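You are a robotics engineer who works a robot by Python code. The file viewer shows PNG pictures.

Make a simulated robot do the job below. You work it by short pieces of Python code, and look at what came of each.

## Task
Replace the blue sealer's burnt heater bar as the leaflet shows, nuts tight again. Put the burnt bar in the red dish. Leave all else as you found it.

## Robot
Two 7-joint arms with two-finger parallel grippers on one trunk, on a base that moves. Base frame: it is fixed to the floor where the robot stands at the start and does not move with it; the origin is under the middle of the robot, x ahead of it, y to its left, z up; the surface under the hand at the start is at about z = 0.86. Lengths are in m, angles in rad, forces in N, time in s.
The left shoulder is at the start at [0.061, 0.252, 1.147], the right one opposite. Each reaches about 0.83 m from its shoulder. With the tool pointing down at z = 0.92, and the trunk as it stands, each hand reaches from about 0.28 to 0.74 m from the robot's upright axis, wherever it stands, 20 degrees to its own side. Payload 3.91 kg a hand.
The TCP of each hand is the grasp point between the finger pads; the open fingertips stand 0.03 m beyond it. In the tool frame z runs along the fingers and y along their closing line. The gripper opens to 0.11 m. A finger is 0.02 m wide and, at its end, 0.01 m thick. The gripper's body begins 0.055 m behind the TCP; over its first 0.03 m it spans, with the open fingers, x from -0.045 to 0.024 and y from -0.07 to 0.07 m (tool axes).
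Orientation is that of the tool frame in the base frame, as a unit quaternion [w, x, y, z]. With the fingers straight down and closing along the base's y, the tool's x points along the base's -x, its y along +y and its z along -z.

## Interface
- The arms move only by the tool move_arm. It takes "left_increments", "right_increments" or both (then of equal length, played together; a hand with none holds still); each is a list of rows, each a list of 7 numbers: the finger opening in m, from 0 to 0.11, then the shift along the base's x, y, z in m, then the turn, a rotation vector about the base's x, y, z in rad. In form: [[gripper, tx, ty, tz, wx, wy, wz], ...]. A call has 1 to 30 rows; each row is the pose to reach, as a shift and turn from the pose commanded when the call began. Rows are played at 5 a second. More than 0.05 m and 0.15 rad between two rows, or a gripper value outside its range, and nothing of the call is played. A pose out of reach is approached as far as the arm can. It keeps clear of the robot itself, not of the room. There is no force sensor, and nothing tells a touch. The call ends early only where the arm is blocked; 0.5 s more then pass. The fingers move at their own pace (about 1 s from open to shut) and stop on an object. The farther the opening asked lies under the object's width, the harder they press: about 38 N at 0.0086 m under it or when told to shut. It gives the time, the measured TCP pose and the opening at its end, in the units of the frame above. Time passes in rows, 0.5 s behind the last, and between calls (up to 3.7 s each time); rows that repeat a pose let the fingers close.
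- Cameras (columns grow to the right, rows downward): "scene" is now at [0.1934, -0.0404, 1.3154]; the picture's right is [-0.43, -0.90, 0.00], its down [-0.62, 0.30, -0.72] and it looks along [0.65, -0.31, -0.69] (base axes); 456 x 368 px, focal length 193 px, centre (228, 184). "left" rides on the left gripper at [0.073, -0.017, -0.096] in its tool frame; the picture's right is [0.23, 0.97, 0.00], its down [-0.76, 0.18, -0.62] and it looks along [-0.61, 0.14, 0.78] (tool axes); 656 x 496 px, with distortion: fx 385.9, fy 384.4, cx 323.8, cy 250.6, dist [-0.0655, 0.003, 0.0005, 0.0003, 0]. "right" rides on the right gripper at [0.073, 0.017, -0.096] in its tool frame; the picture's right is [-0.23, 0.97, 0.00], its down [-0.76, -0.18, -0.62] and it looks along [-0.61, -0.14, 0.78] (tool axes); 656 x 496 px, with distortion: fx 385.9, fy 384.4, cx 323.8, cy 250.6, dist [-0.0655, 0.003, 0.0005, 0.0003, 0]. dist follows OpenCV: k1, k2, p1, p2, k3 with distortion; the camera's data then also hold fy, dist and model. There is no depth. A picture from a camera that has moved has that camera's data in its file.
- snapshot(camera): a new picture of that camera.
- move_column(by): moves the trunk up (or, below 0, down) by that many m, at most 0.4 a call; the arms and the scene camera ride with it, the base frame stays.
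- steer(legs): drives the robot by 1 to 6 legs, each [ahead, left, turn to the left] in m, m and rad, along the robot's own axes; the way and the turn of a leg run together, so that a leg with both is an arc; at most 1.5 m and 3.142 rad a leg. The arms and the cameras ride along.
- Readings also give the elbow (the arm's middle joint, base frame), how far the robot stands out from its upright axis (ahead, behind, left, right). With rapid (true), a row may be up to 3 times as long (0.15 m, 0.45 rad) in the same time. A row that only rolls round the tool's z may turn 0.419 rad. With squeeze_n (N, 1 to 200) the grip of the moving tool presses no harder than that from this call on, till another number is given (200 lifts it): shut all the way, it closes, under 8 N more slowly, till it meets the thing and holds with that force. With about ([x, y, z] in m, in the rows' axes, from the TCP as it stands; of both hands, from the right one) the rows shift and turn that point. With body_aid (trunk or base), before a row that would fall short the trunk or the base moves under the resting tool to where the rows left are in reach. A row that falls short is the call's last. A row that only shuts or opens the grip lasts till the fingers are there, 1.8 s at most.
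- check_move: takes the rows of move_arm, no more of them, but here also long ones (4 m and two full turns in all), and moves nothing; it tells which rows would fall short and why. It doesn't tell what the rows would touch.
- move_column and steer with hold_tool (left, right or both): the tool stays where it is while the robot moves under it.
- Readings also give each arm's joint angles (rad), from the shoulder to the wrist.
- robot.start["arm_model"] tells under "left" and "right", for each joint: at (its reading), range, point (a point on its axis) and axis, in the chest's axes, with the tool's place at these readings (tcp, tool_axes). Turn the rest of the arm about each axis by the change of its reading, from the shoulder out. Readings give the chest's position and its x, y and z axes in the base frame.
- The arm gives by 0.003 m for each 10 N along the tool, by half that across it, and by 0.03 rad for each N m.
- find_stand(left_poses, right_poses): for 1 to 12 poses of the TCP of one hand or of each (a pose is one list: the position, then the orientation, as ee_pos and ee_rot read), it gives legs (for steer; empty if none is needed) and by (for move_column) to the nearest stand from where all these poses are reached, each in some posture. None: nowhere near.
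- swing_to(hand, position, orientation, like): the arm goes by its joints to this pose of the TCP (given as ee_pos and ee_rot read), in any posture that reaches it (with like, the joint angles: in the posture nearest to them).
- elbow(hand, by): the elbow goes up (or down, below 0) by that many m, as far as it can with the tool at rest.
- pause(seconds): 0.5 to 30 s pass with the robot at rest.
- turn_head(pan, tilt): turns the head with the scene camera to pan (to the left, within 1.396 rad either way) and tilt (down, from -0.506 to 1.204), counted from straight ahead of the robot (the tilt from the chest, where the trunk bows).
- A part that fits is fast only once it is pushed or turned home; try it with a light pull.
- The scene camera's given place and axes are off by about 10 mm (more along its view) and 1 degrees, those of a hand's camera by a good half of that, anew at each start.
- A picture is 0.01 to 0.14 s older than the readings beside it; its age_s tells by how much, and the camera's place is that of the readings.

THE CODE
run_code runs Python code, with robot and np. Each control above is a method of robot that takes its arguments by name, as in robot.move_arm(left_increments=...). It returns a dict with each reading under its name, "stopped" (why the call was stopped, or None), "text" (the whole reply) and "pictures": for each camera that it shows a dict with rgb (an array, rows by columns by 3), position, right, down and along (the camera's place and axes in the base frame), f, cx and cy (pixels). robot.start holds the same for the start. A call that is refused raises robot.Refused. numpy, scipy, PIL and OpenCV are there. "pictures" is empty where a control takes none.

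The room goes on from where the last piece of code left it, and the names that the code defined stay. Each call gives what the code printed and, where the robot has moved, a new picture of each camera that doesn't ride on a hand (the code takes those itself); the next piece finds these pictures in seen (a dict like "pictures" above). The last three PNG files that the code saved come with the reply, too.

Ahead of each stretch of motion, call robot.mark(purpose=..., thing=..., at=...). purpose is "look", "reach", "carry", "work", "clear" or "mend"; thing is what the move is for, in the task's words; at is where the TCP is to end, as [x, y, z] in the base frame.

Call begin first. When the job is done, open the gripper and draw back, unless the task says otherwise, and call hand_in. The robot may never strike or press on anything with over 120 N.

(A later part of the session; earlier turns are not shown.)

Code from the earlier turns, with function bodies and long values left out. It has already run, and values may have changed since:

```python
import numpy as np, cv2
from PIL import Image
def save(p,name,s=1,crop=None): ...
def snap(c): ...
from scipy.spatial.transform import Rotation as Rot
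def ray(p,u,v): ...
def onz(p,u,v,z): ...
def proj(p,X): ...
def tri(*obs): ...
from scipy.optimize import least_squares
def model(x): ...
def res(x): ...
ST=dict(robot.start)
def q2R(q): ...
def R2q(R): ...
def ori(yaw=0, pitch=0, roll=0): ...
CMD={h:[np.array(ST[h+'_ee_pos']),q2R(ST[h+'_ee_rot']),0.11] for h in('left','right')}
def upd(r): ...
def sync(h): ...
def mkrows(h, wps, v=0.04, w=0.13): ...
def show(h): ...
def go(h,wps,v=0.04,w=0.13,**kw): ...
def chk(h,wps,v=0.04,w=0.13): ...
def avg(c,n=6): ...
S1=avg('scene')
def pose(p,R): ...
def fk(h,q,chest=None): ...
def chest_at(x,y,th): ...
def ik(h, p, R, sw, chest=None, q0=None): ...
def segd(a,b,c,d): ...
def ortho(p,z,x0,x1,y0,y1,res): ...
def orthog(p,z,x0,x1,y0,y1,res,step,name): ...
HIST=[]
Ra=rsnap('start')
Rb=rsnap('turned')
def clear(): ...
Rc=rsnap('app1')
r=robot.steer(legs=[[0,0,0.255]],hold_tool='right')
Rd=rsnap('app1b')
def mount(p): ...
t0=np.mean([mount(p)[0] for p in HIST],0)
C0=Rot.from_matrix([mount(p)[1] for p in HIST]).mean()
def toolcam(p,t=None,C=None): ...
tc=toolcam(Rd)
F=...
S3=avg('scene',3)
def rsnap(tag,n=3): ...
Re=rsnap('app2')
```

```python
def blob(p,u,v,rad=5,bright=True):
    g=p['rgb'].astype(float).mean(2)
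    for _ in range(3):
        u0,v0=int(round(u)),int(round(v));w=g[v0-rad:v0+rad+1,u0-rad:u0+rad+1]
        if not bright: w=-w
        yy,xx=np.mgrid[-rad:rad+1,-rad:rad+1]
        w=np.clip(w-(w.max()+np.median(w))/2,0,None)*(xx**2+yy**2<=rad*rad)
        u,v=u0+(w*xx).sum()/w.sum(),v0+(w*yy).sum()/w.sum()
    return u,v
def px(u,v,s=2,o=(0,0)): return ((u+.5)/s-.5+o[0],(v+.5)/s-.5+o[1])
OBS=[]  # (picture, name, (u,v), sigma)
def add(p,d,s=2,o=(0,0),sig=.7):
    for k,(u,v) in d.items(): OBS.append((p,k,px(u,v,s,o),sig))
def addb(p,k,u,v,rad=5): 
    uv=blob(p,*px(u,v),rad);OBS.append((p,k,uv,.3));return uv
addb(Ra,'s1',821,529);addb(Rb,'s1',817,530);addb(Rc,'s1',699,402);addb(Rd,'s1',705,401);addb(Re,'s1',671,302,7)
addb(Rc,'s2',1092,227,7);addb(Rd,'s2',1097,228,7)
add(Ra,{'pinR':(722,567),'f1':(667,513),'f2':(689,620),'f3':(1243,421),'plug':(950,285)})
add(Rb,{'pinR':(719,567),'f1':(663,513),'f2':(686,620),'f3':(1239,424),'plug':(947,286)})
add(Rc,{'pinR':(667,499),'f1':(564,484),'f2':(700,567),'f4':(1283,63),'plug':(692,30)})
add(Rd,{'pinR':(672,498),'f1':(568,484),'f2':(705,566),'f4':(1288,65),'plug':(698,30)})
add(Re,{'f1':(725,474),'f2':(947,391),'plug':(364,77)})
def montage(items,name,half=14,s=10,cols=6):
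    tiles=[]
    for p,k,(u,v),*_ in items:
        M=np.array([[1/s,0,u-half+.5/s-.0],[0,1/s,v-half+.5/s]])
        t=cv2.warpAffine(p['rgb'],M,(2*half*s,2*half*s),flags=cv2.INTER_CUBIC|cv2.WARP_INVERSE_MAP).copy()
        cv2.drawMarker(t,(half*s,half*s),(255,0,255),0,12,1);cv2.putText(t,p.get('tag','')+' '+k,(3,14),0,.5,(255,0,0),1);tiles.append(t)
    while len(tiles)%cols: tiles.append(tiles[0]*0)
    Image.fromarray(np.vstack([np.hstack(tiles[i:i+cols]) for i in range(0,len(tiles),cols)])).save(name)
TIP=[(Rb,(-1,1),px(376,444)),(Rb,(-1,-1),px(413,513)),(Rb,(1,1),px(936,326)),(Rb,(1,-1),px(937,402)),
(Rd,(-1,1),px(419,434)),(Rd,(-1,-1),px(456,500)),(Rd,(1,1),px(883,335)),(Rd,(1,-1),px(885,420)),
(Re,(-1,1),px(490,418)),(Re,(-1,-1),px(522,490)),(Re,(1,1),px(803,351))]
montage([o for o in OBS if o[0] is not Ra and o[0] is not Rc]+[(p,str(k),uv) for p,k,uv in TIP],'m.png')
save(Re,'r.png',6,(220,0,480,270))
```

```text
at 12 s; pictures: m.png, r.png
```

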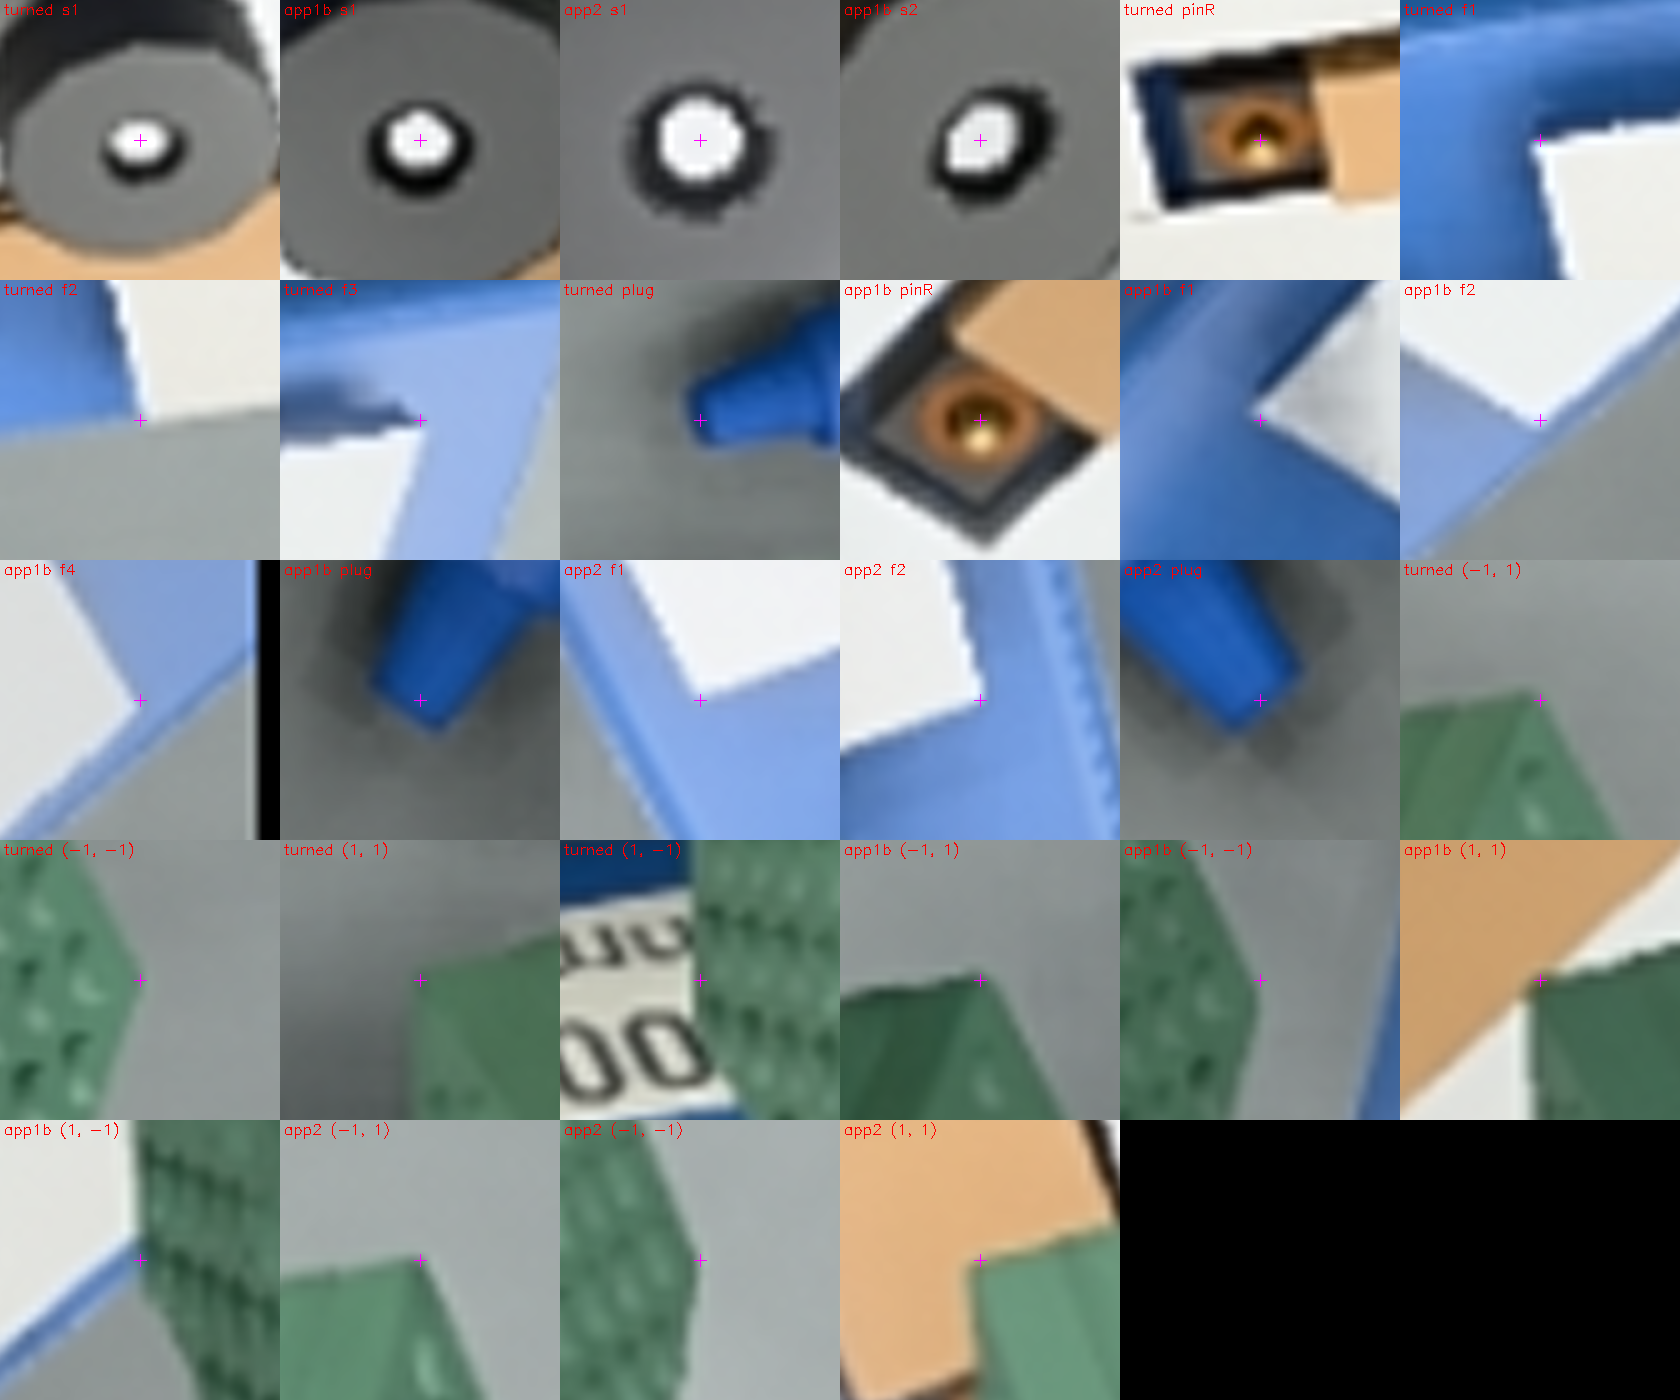

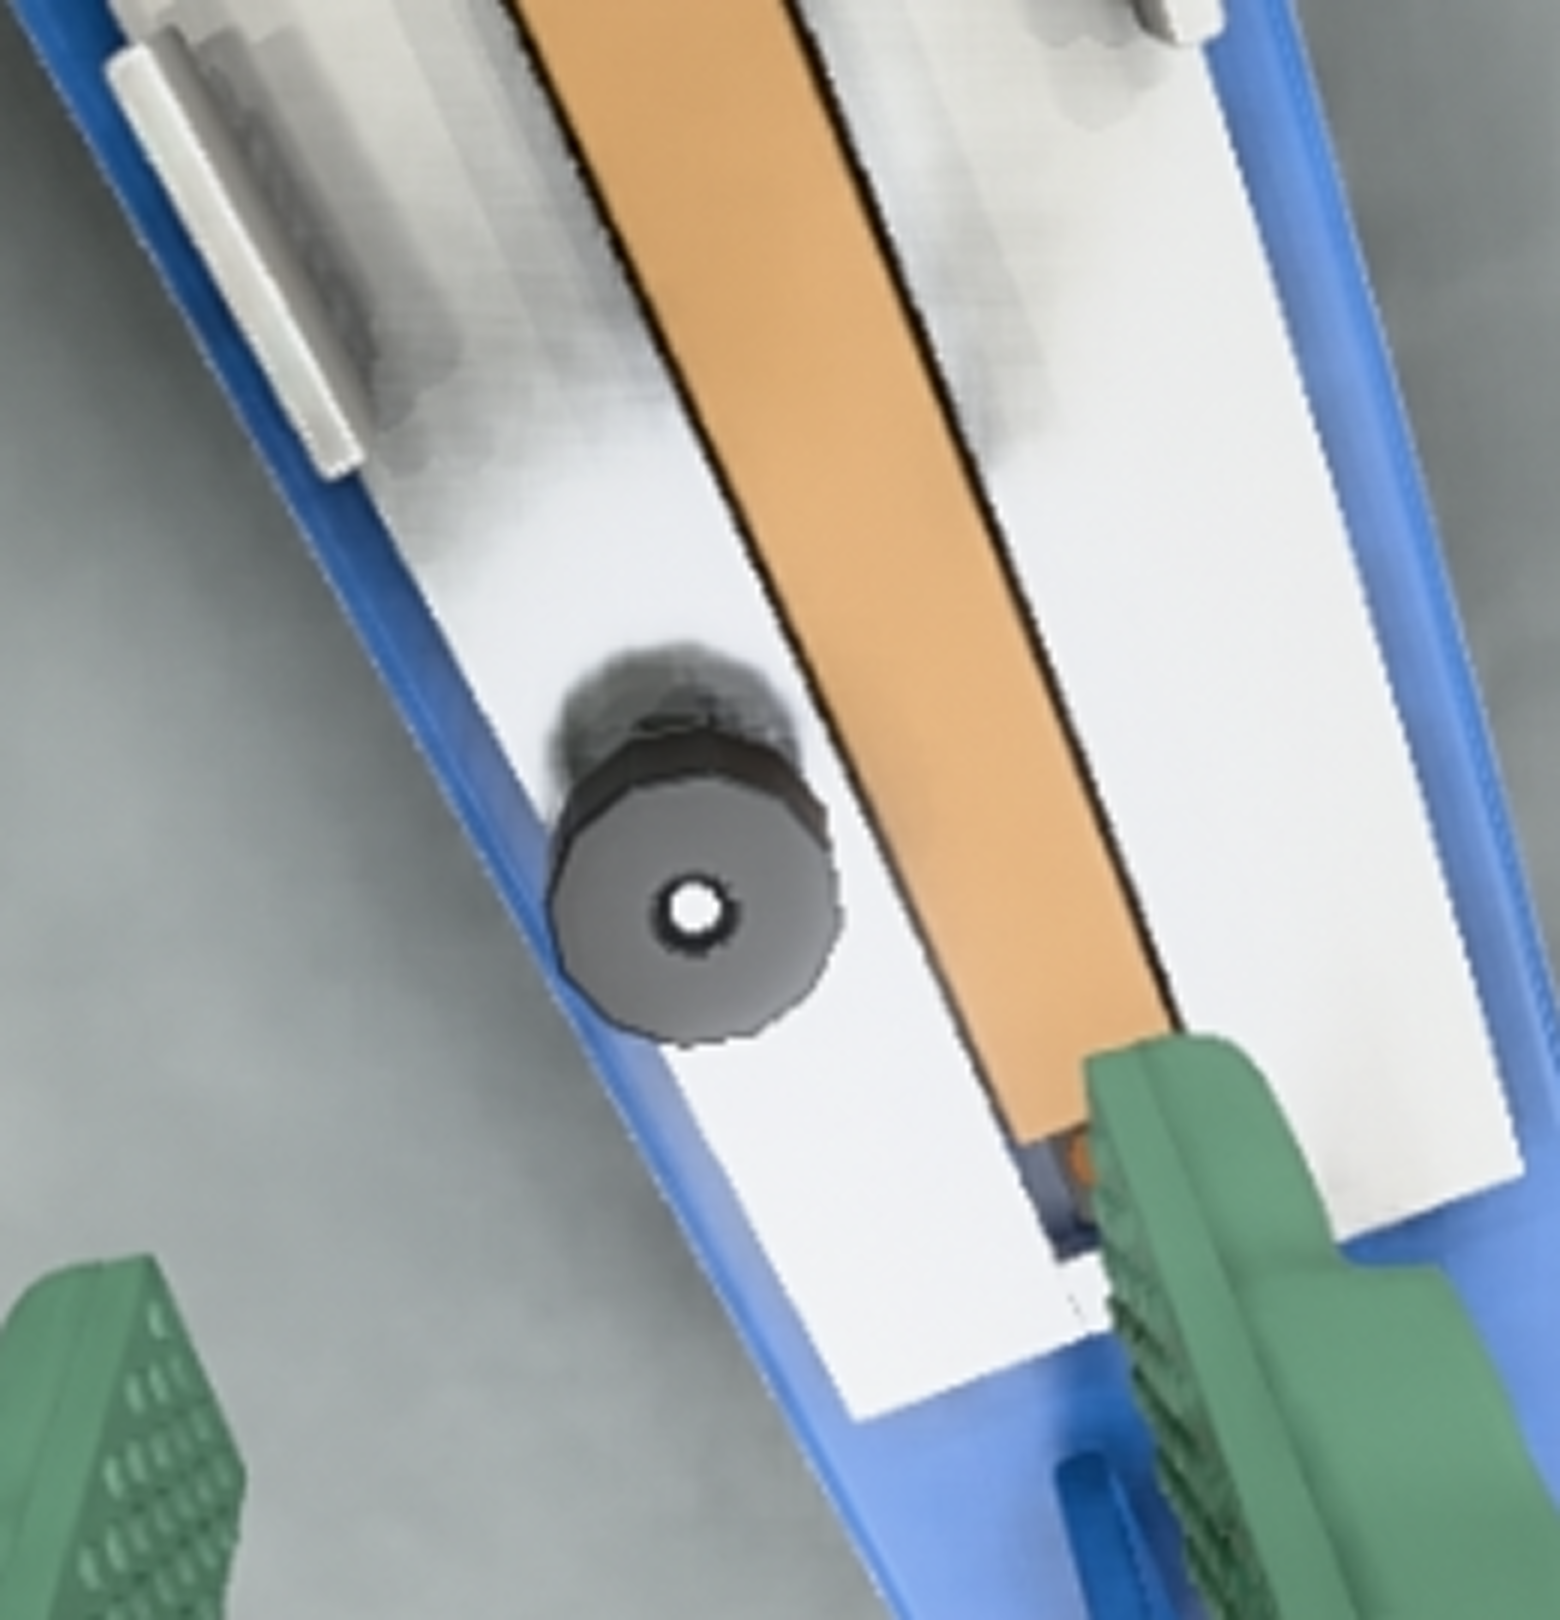

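```python
TN=np.array([.0731,.0168,-.0957]);CN=C0
def toolpose(p,mode):
    C=Rot.from_matrix(np.array([p['right'],p['down'],p['along']]).T)
    Rc_=C*CN.inv();pc=p['position']-Rc_.apply(TN)
    if mode=='cam': return pc,Rc_
    if mode=='ee': return p['tp'],p['tR']
    return (pc+p['tp'])/2,Rot.concatenate([Rc_,p['tR']]).mean()
def mkcam(p,tp,tR,t,C):
    q=dict(p);M=(tR*C).as_matrix();q.update(position=tp+tR.apply(t),right=M[:,0],down=M[:,1],along=M[:,2]);return q
CAL={'t':TN.copy(),'C':CN}
def BA(mode='avg',sp=.0006,sr=.002,tipw=1.,verbose=True,extra=None):
    views=[];
    for o in OBS:
        if not any(o[0] is v for v in views): views.append(o[0])
    vi=lambda p:[i for i,v in enumerate(views) if v is p][0]
    names=sorted({o[1] for o in OBS});poses=[toolpose(v,mode) for v in views]
    X0=[onz(*[(o[0],*o[2]) for o in OBS if o[1]==n][0],.93) for n in names]
    nv=len(views);idx=[(vi(o[0]),names.index(o[1])) for o in OBS]
    def unpack(x):
        t=TN+x[:3];C=CN*Rot.from_rotvec(x[3:6]);d=x[9:9+6*nv].reshape(nv,6);X=x[9+6*nv:].reshape(-1,3)
        cams=[mkcam(v,ps[0]+dd[:3],Rot.from_rotvec(dd[3:])*ps[1],t,C) for v,ps,dd in zip(views,poses,d)]
        return t,C,d,X,cams
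    def f(x):
        t,C,d,X,cams=unpack(x)
        r=[(proj(cams[i],X[j])-o[2])/o[3] for (i,j),o in zip(idx,OBS)]
        tcm=toolcam(views[0],t,C)
        r+=[tipw*(proj(tcm,[x[7]+sx*(.009+x[6]),sy*(p['open']/2+x[8]),.03])-uv)/1. for p,(sy,sx),uv in TIP]
        r+=[x[:3]/.005,x[3:6]/.01,x[6:9]/[.002,.0005,.0004],(d/[sp,sp,sp,sr,sr,sr]).ravel()]
        return np.concatenate(r)
    r=least_squares(f,np.r_[np.zeros(9+6*nv),np.ravel(X0)],x_scale=.001,loss='soft_l1',f_scale=2)
    t,C,d,X,cams=unpack(r.x)
    cov=np.linalg.pinv(r.jac.T@r.jac);sd=np.sqrt(np.diag(cov))
    print(mode,'cost %.1f'%r.cost,'mount',r.x[:9],'sd',sd[:6])
    if verbose:
        for n,x,s in zip(names,X,sd[9+6*nv:].reshape(-1,3)): print('  ',n,x,s)
        for v,dd in zip(views,d): print('  ',v['tag'],dd)
    CAL.update(t=t,C=C,P=dict(zip(names,X)))
    for v,c in zip(views,cams): v['cam']=c
    return r
BA('cam',verbose=False);BA('ee',verbose=False);BA('avg',tipw=0.01,verbose=False);r=BA('avg')
print(np.round(r.fun[:2*len(OBS)+2*len(TIP)],1))
```

```text
cam cost 18.0 mount [ 0.0079  0.0007 -0.003   0.0018  0.003   0.009   0.0001  0.0001  0.0004] sd [0.001  0.0006 0.0011 0.0047 0.0033 0.0027]
ee cost 17.0 mount [ 0.0073  0.0006 -0.0029  0.0045  0.0029  0.0085  0.0001 -0.      0.0003] sd [0.001  0.0006 0.001  0.0047 0.0033 0.0027]
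avg cost 6.1 mount [ 0.0067 -0.0016 -0.0001  0.0057  0.0079  0.0029  0.      0.     -0.    ] sd [0.0022 0.0017 0.0049 0.0055 0.0054 0.0065]
avg cost 15.4 mount [ 0.0076  0.0006 -0.003   0.0031  0.003   0.0087  0.0001  0.      0.0003] sd [0.001  0.0006 0.001  0.0047 0.0033 0.0027]
   f1 [ 0.5159 -0.3461  0.93  ] [0.0006 0.0007 0.0016]
   f2 [ 0.5872 -0.3498  0.929 ] [0.0008 0.0009 0.0018]
   f3 [ 38712.8993  36078.1829 -45948.3741] [234.0746 198.2083 198.1613]
   f4 [ 0.5879 -0.1017  0.9431] [0.0848 0.0451 0.1223]
   pinR [ 0.5517 -0.327   0.9323] [0.0009 0.0008 0.0018]
   plug [ 0.4665 -0.2003  0.8653] [0.0007 0.001  0.0019]
   s1 [ 0.5293 -0.2808  0.943 ] [0.0005 0.0006 0.0013]
   s2 [ 0.5922 -0.1622  0.9312] [0.045  0.0064 0.0665]
   start [-0.0002  0.0002 -0.0002  0.0002  0.0008  0.0005]
   turned [ 0.0001 -0.0001  0.0002  0.0005 -0.     -0.0002]
   app1 [ 0.     -0.0003  0.0002 -0.001  -0.      0.0001]
   app1b [ 0.0001 -0.0003 -0.0001 -0.0008 -0.0005  0.    ]
   app2 [-0.      0.0006 -0.0001  0.0008 -0.0003 -0.0004]
[ 0.2  0.  -0.7  0.1  0.4 -0.1 -0.   0.  -0.2  0.1  0.   0.  -0.  -0.
  0.1 -0.5 -0.7  0.7  0.3 -0.7 -0.   0.1  0.  -0.2  0.2 -0.2  0.1  0.8
  0.1 -0.3  0.  -0.1  1.2 -0.3  0.   0.3 -0.7 -0.2  0.2  0.3  0.   0.1
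 -0.8  0.2  0.1  0.3  0.3 -1.  -0.3  0.5 -0.  -0.1 -0.1  0.6 -0.  -0.1
  0.1 -0.1  0.2 -0.5 -0.5 -0.1 -0.4 -0.9  0.4 -0.9  0.5  2.4  0.9 -0.2
 -0.3  1.3 -0.6  0.2  0.9 -1.6  0.8  0.1  0.1 -0.4 -1.3  0.7]
at 12 s; pictures: none, as the robot has not moved
```

```python
def cam(p,mode='avg'):
    return mkcam(p,*toolpose(p,mode),CAL['t'],CAL['C'])
e,d_,b=Re['cam'],Rd['cam'],Rb['cam']
print('ridge',tri((b,*px(732,552)),(d_,*px(668,481)),(e,*px(1022,1143,6,(220,0)))))
print('ridge2',tri((b,*px(735,579)),(d_,*px(697,503))))
print('tab',tri((d_,*px(776,286)),(e,*px(345,468,6,(220,0)))))
print('cheek',tri((b,*px(629,613)),(d_,*px(578,598)),(e,*px(822,572))))
for z in (.943,.945):
    A=[onz(e,*px(u,v,6,(220,0)),z) for u,v in [(695,777),(690,1047),(549,912),(845,912)]]
    print(z,np.mean(A,0),np.linalg.norm(A[0]-A[1]),np.linalg.norm(A[2]-A[3]))
    o,dd=ray(e,*px(695,728,6,(220,0)));n=dd[:2]/np.linalg.norm(dd[:2]);t=((A[0][:2]-o[:2])@n)/(dd[:2]@n);print(' lower edge',o+t*dd)
    A=[onz(d_,*px(u,v),z) for u,v in [(705,368),(705,435),(669,402),(742,402)]];print(np.mean(A,0))
print('s2',onz(d_,*[o[2] for o in OBS if o[0] is Rd and o[1]=='s2'][0],.943),'pinL',onz(d_,*px(1169,34),.9323),onz(b,*px(1182,496),.9323))
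print('f3',onz(b,*px(1239,424),.9295),'f4',onz(d_,*px(1288,65),.9295))
orthog(d_,.9295,.49,.62,-.41,-.08,.0002,.02,'o.png')
```

```text
ridge (array([ 0.5443, -0.3204,  0.933 ]), [0.0011, 0.0006, 0.0006])
ridge2 (array([ 0.559 , -0.321 ,  0.9351]), [0.0003, 0.0003])
tab (array([ 0.5216, -0.2366,  0.9402]), [0.0001, 0.0001])
cheek (array([ 0.5352, -0.3653,  0.9671]), [0.0014, 0.0011, 0.0006])
0.943 [ 0.5291 -0.2813  0.943 ] 0.024659995580849553 0.025185198413180107
 lower edge [ 0.5349 -0.2707  0.9315]
[ 0.5296 -0.2811  0.943 ]
0.945 [ 0.5294 -0.2805  0.945 ] 0.024393714034905416 0.024913245664997977
 lower edge [ 0.5352 -0.27    0.9336]
[ 0.5287 -0.2803  0.945 ]
s2 [ 0.5842 -0.1634  0.943 ] pinL [ 0.5609 -0.1165  0.9323] [ 0.5587 -0.1146  0.9323]
f3 [ 0.5252 -0.0949  0.9295] f4 [ 0.5973 -0.0967  0.9295]
at 12 s; pictures: o.png
```

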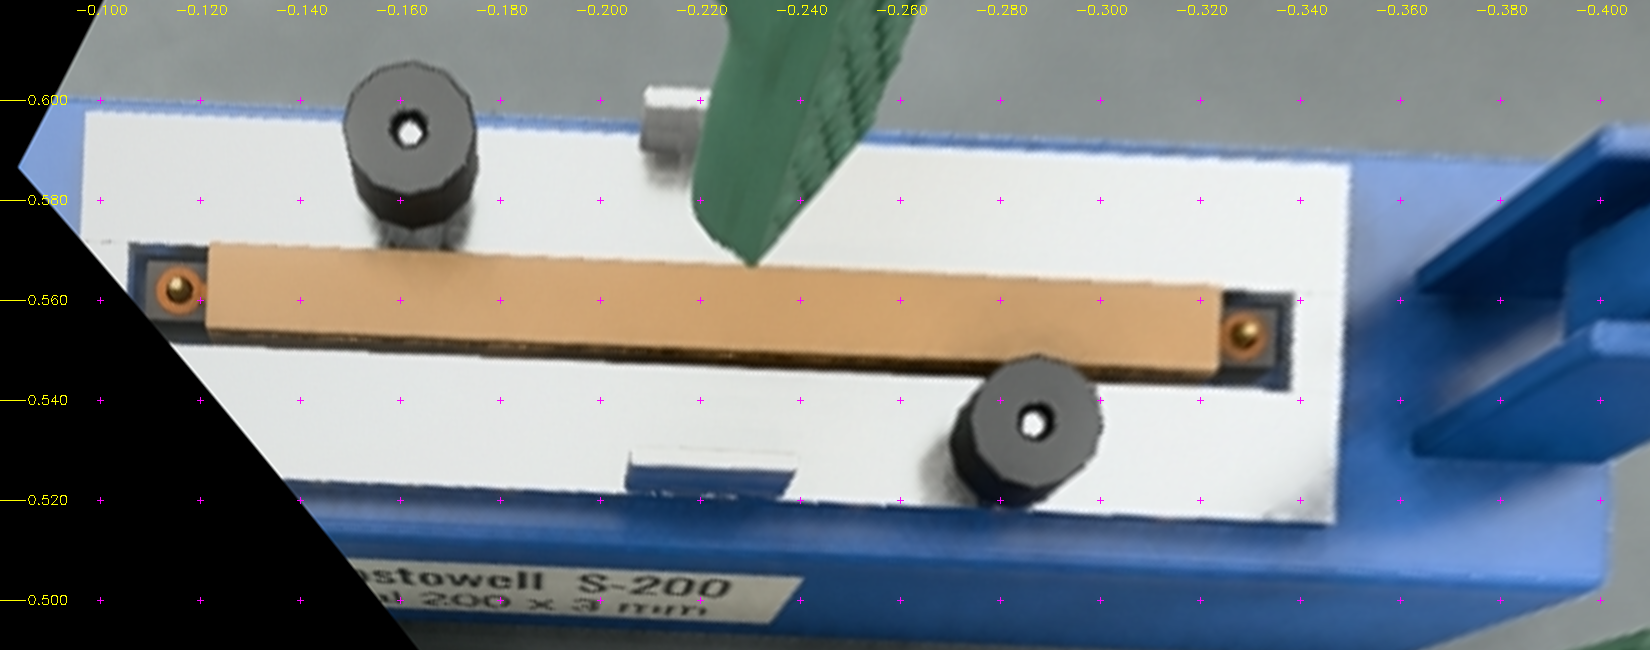

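```python
def nutfit(p,c,z,show_=None):
    # fit outline of the nut top in an ortho view: returns centre, radius, phase of the 12-gon
    res=.0001;im=ortho(cam(p),z,c[0]-.02,c[0]+.02,c[1]-.02,c[1]+.02,res)
    if show_: Image.fromarray(cv2.resize(im,None,fx=2,fy=2)).save(show_)
    return im
nutfit(Re,[.5293,-.2808],.944,'n.png')
def rebase(p):
    tp,tR=toolpose(p,'avg');CMD['right'][0]=tp;CMD['right'][1]=tR
def where(p):
    tp,tR=toolpose(p,'avg');print(p['tag'],'tcp',tp,'minus cmd',tp-p['cp'],'rot',(tR*p['cR'].inv()).as_rotvec(),'open',p['open'])
print(toolpose(Rc,'avg')[0]-[.485,-.25,1.07],toolpose(Rd,'avg')[0]-[.485,-.25,1.07],(toolpose(Rd,'avg')[1]*ori(-40).inv()).as_rotvec());where(Re)
CMD['right'][0]=CMD['right'][0]+[-.002,-.0007,-.0005]
CMD['right'][1]=Rot.from_rotvec([.002,.002,.004])*CMD['right'][1]
N1=np.array([.5293,-.2808])
robot.mark(purpose='reach',thing='near nut',at=[*N1,.9665])
go('right',[([*N1,.99],ori(-120),.04),([*N1,.9665],None,None,.012)],v=.02);clear()
Rf=rsnap('n1a');where(Rf);save(Rf,'r.png',2)
```

```text
[-0.001   0.0015 -0.0015] [-0.0026  0.     -0.0003] [0.0005 0.0014 0.0078]
app2 tcp [ 0.5245 -0.28    1.0296] minus cmd [-0.0025 -0.002  -0.0004] rot [0.0026 0.0039 0.0104] open 0.0599
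right t 13.6 pos [0.5279, -0.2813, 0.9667] cmd [ 0.5293 -0.2808  0.9665] rot err [-0.001   0.0017  0.0018] open 0.0396 elbow [0.3118, -0.4684, 1.2803] q [0.576, 2.011, -0.414, 2.103, 1.838, -1.134, 2.911] stopped None
forearm-lever axis dist 0.100 swivel 61 shoulder [ 0.1675 -0.1974  1.1475]
n1a tcp [ 0.5277 -0.2813  0.9663] minus cmd [-0.0016 -0.0005 -0.0002] rot [-0.0015  0.0012  0.0027] open 0.0396
at 14 s; pictures: scene, n.png, r.png
```

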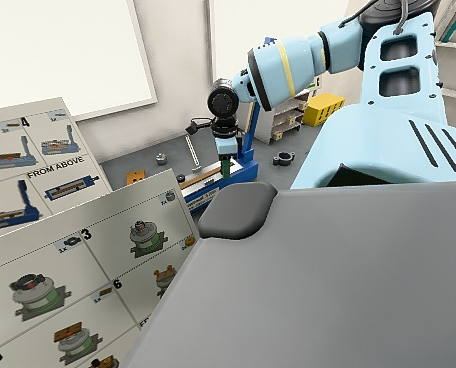

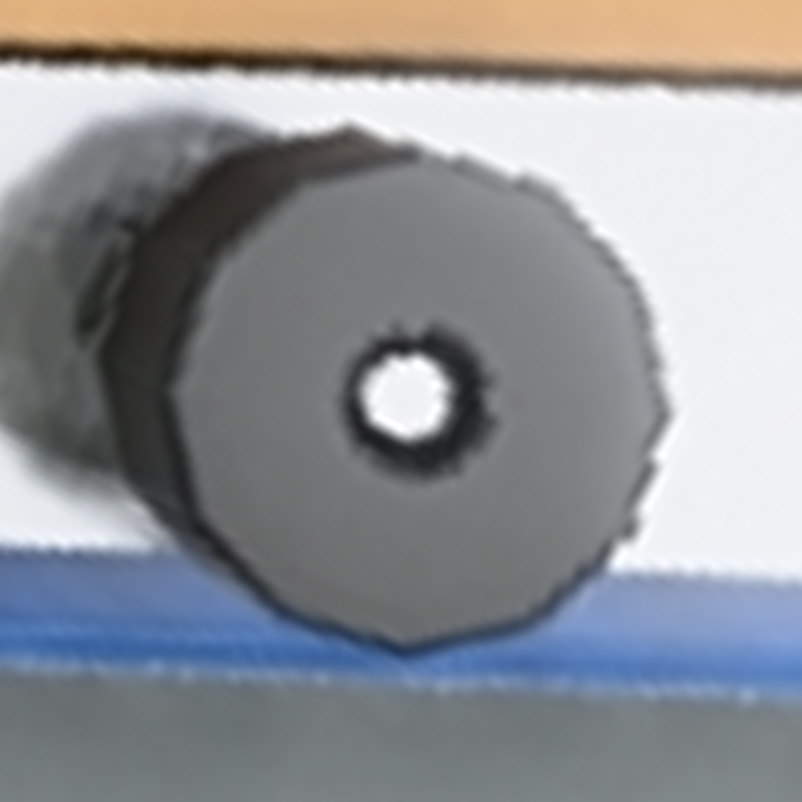

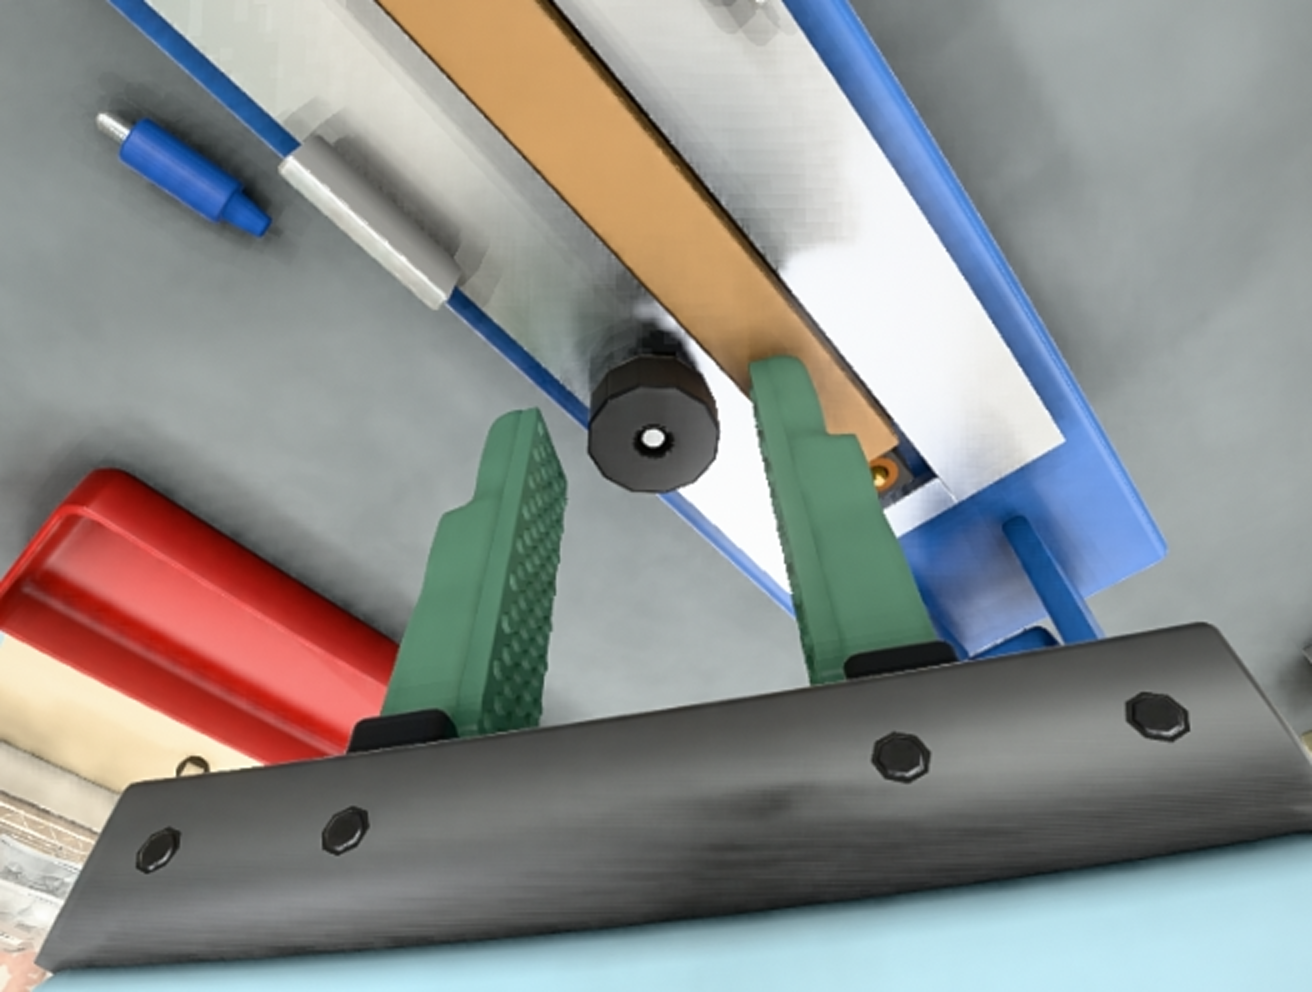

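```python
OBS[:]=[o for o in OBS if o[1] not in('f3','f4','s2')]
addb(Rf,'s1',652,437,9)
add(Rf,{'f2':(1065,441),'plug':(265,229)})
add(Rf,{'rg2':(899,447),'tabA':(441,305)});add(Rd,{'rg2':(697,503)});add(Rb,{'rg2':(735,579)})
add(Re,{'tabA':(337,478)},6,(220,0))
TIP+=[(Rf,(-1,1),px(539,408)),(Rf,(-1,-1),px(567,479)),(Rf,(1,1),px(751,363))]
r=BA()
def intool(p,u,v,ztool,s=2,o=(0,0)): return onz(toolcam(p,CAL['t'],CAL['C']),*px(u,v,s,o),ztool)
tp,tR=toolpose(Rf,'avg');zs=tp[2]-CAL['P']['s1'][2];print(zs,intool(Rf,652,437,zs))
print([intool(Rf,u,v,zs-.001) for u,v in[(653,387),(653,492),(588,440),(719,438)]])
save(Rf,'r.png',8,(250,150,420,280))
```

```text
avg cost 20.1 mount [ 0.0081  0.0007 -0.0039  0.0032  0.003   0.0078  0.0001 -0.      0.0007] sd [0.001  0.0005 0.0009 0.0035 0.0028 0.0025]
   f1 [ 0.5157 -0.3459  0.9306] [0.0005 0.0006 0.0012]
   f2 [ 0.5872 -0.3496  0.9294] [0.0006 0.0007 0.0013]
   pinR [ 0.5516 -0.3268  0.9328] [0.0008 0.0007 0.0015]
   plug [ 0.4661 -0.2     0.866 ] [0.0006 0.0007 0.0013]
   rg2 [ 0.5603 -0.3217  0.9343] [0.0005 0.0007 0.0013]
   s1 [ 0.5291 -0.2804  0.9436] [0.0004 0.0005 0.001 ]
   tabA [ 0.5206 -0.2362  0.9417] [0.0008 0.0007 0.0019]
   start [-0.0002  0.0002 -0.0001  0.0004  0.0009  0.0007]
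   turned [ 0.0001 -0.      0.0002  0.0006 -0.0002 -0.0003]
   app1 [ 0.     -0.0002  0.0001 -0.0011  0.0001  0.0004]
   app1b [ 0.0002 -0.0003 -0.0001 -0.0008 -0.0005  0.0002]
   app2 [-0.0003  0.0007 -0.0001  0.0004  0.     -0.0001]
   n1a [ 0.0002 -0.0003 -0.      0.0005 -0.0002 -0.0006]
0.022757321346000503 [0.0018 0.0002 0.0228]
[array([0.0129, 0.003 , 0.0218]), array([-0.0104, -0.0025,  0.0218]), array([ 0.0047, -0.0115,  0.0218]), array([-0.0007,  0.0126,  0.0218])]
at 14 s; pictures: r.png
```

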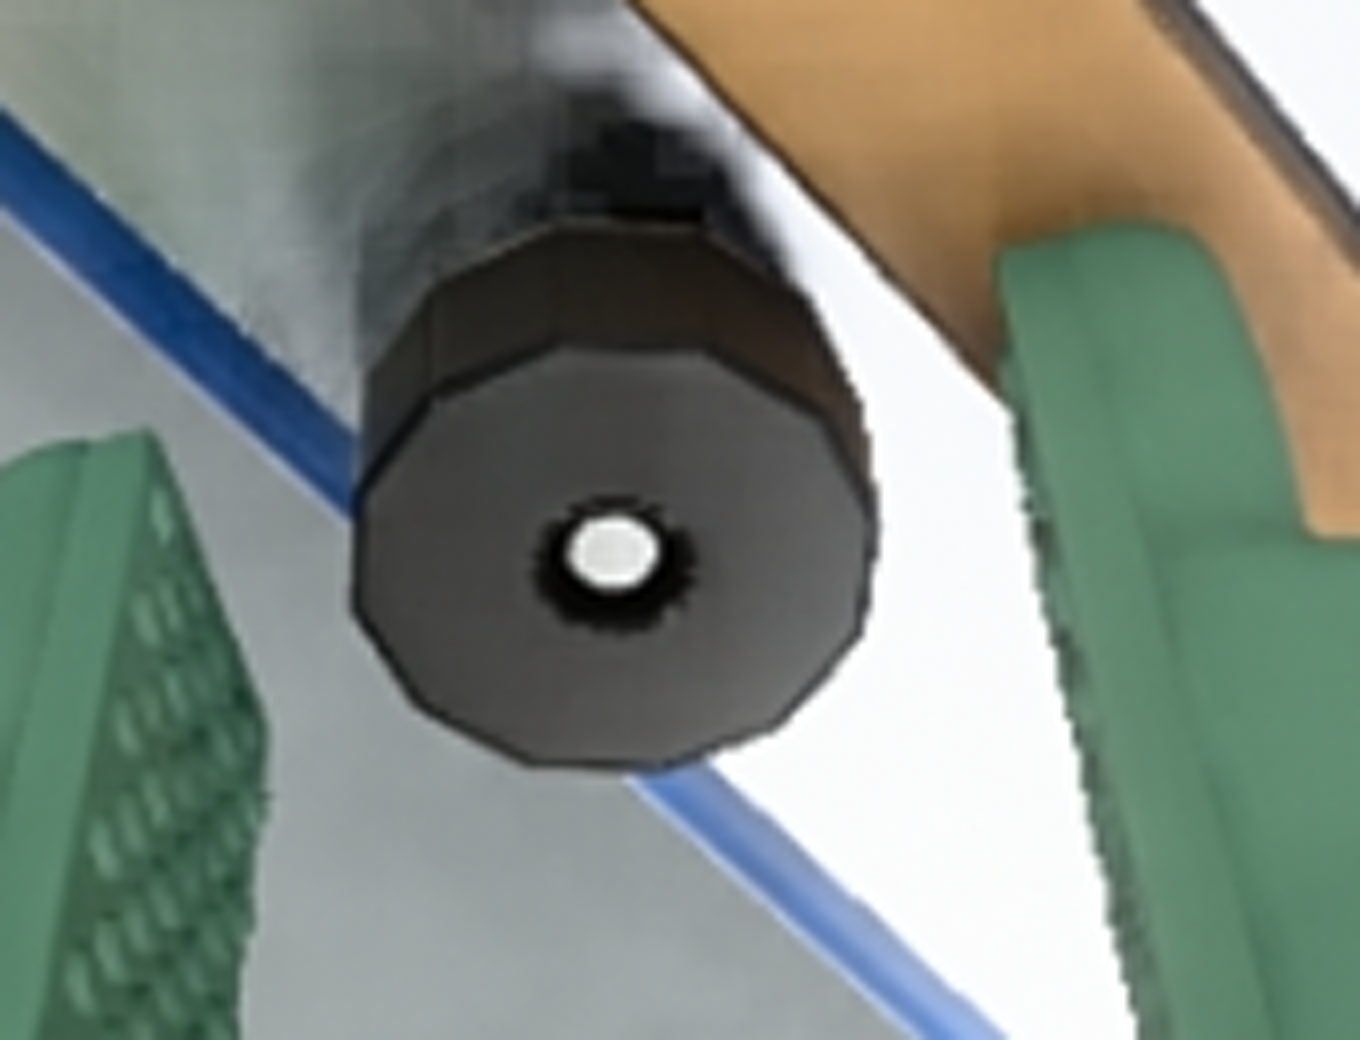

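```python
CMD['right'][0]=CMD['right'][0]+[-.0013,-.0005,0]
N1=np.array([.5291,-.2804])
robot.mark(purpose='work',thing='near nut',at=[*N1,.9667])
go('right',[([*N1,.9665],ori(-107),.032),(None,None,0.),([*N1,.9667],ori(-17),0.)],w=.145);clear()
Rg=rsnap('n1b');where(Rg);save(Rg,'r.png',2)
```

```text
right t 18.0 pos [0.5297, -0.2801, 0.9662] cmd [ 0.5291 -0.2804  0.9667] rot err [ 0.0056 -0.0029  0.0036] open 0.0236 elbow [0.3107, -0.484, 1.2435] q [0.707, 1.897, -0.452, 2.101, 1.761, -1.257, 1.147] stopped None
forearm-lever axis dist 0.095 swivel 69 shoulder [ 0.1674 -0.1978  1.1474]
n1b tcp [ 0.5304 -0.2793  0.9659] minus cmd [ 0.0013  0.0011 -0.0008] rot [ 0.0058 -0.0018  0.0035] open 0.0236
at 18 s; pictures: scene, r.png
```

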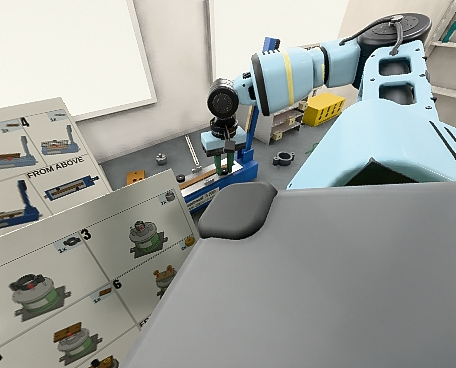

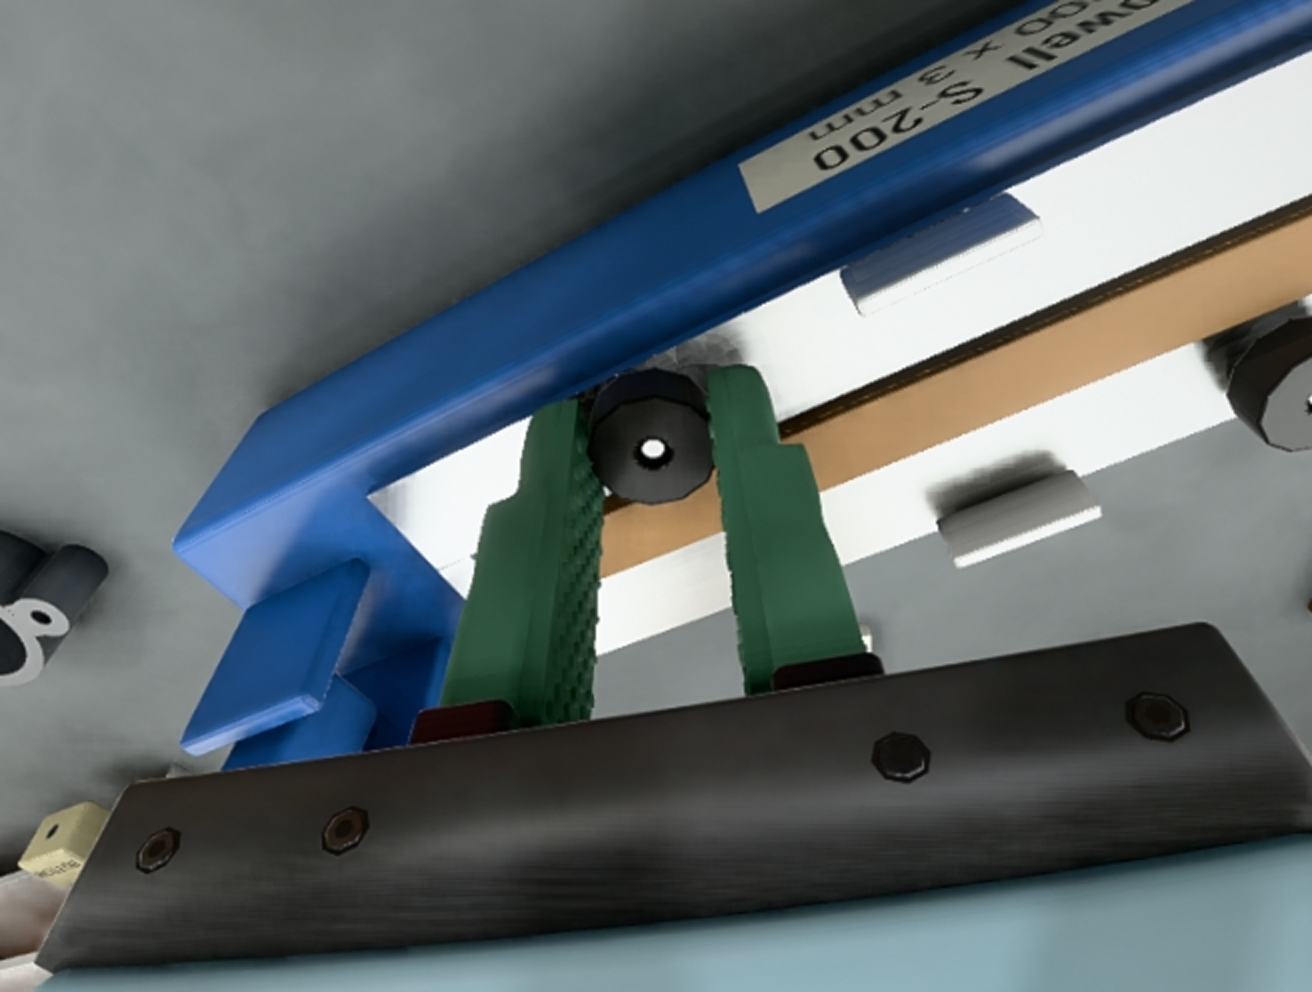

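```python
P=CAL['P']
kp=[(P['s1'],(806,1049)),([.5842,-.163,.9436],(490,1053)),(P['f1'],(955,1050)),(P['f2'],(873,950)),(P['pinR'],(872,1004)),(P['plug'],(708,1352))]
def adj(p,x):
    q=dict(p);Rr=Rot.from_rotvec(x[3:]);q.update(position=p['position']+x[:3],right=Rr.apply(p['right']),down=Rr.apply(p['down']),along=Rr.apply(p['along']));return q
rr=least_squares(lambda x:np.r_[np.concatenate([(proj(adj(S1,x),X)-px(*uv,7,(140,30)))/.4 for X,uv in kp]),x[:3]/.01,x[3:]/.017],np.zeros(6),x_scale=.01);print(rr.x,rr.fun)
S1c=adj(S1,rr.x)
def onplane(p,u,v,off):
    o,d=ray(p,u,v);n=np.array([1,-.0394,0]);return o+d*((np.array([.5517+off,-.327,0])-o)@n)/(d@n)
for nm,u,v,off in [('top inner far',1293,85,.01),('top inner near',1338,95,-.01),('top outer',1385,100,-.01),('pad top',1240,228,-.005),('pad bottom',1018,790,-.005),('foot',1003,925,-.01)]:
    print(nm,onplane(S1c,*px(u,v,7,(140,30)),off))
S4=avg('scene',3);save(S4,'s.png',7,(170,10,330,200))
print(intool(Rg,652,447,.0225))
```

```text
[ 0.0025  0.0023 -0.0005  0.0087 -0.0057 -0.0017] [ 1.4827  0.4489  0.3817  0.6553  0.7997 -1.5317 -1.0553  0.3469  0.0794
  0.4418 -1.7676 -0.3477  0.2509  0.2273 -0.0466  0.5103 -0.333  -0.1023]
top inner far [ 0.5574 -0.4352  1.2488]
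top inner near [ 0.5375 -0.4324  1.2488]
top outer [ 0.5368 -0.4515  1.2465]
pad top [ 0.5433 -0.4137  1.2165]
pad bottom [ 0.5448 -0.3762  1.0299]
foot [ 0.5396 -0.3797  0.9663]
[-0.0002 -0.0003  0.0225]
at 18 s; pictures: s.png
```

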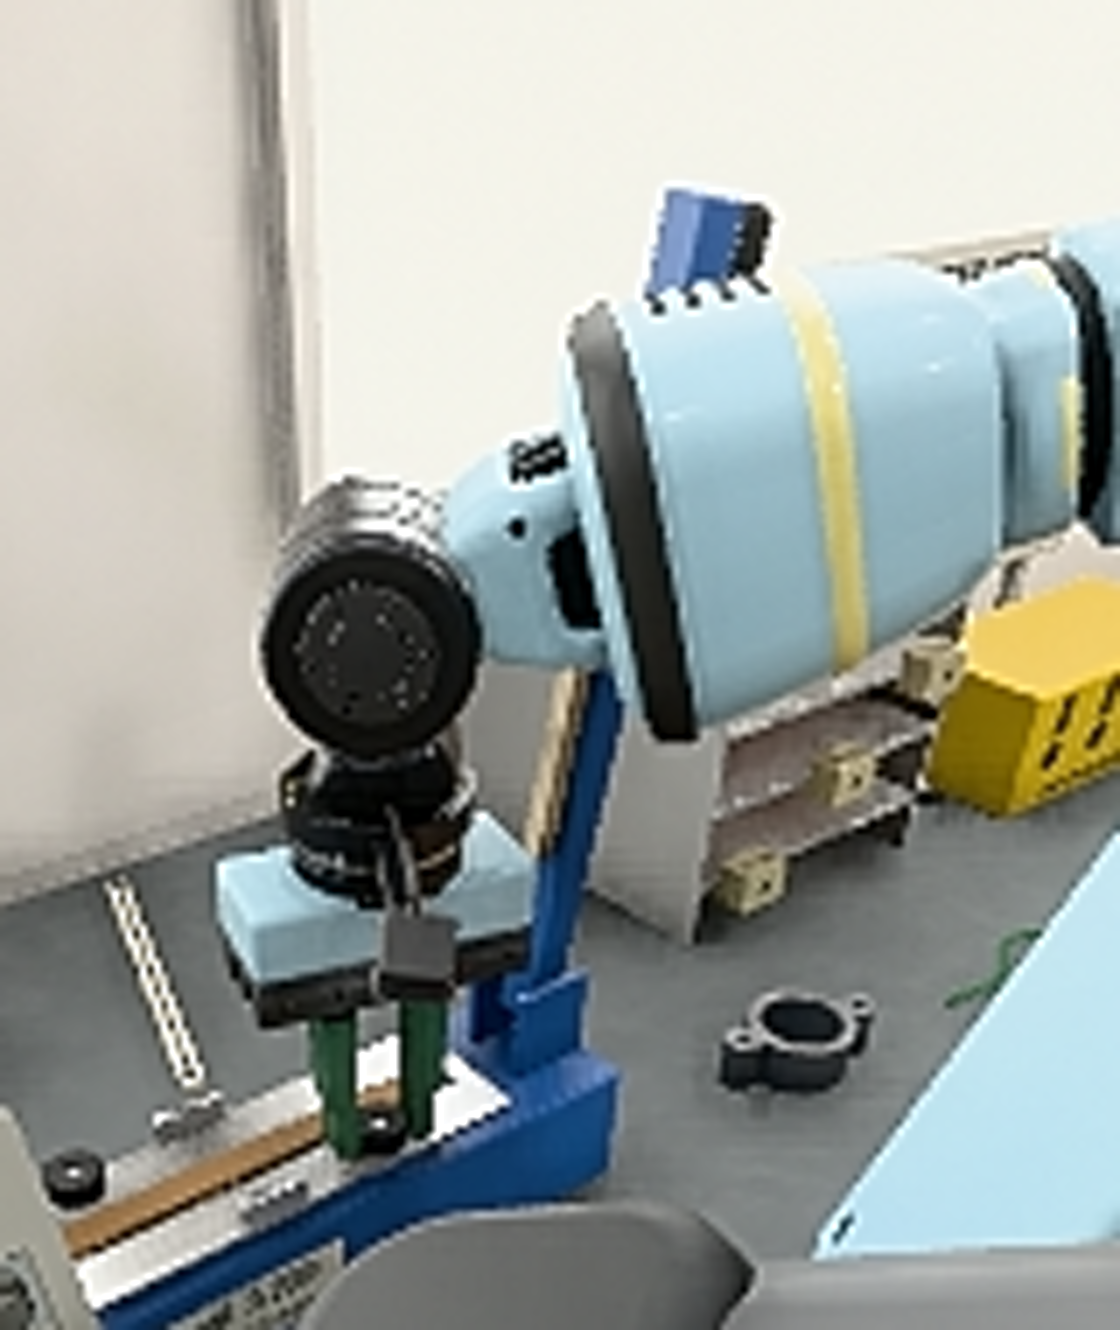

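```python
LEV=(np.array([.541,-.376,1.03]),np.array([.538,-.42,1.25]))
chk('right',[([*N1,.967],ori(73),0.)],w=.145)
go('right',[([*N1,.967],ori(73),0.)],w=.145);clear()
Rh=rsnap('n1c');where(Rh);save(Rh,'r.png',2)
montage([(p,'',px(652,440)) for p in (Rf,Rg,Rh)],'m.png',half=45,s=6,cols=3)
```

```text
every row is in reach
right t 20.6 pos [0.5299, -0.2799, 0.9665] cmd [ 0.5291 -0.2804  0.967 ] rot err [-0.0008  0.0044 -0.0015] open 0.0236 elbow [0.3125, -0.4864, 1.2305] q [0.784, 1.84, -0.483, 2.094, 1.73, -1.332, -0.412] stopped None
forearm-lever axis dist 0.088 swivel 74 shoulder [ 0.1673 -0.1978  1.1474]
n1c tcp [ 0.529  -0.2796  0.9662] minus cmd [-0.0001  0.0008 -0.0008] rot [-0.0011  0.0051 -0.0005] open 0.0236
at 21 s; pictures: scene, r.png, m.png
```

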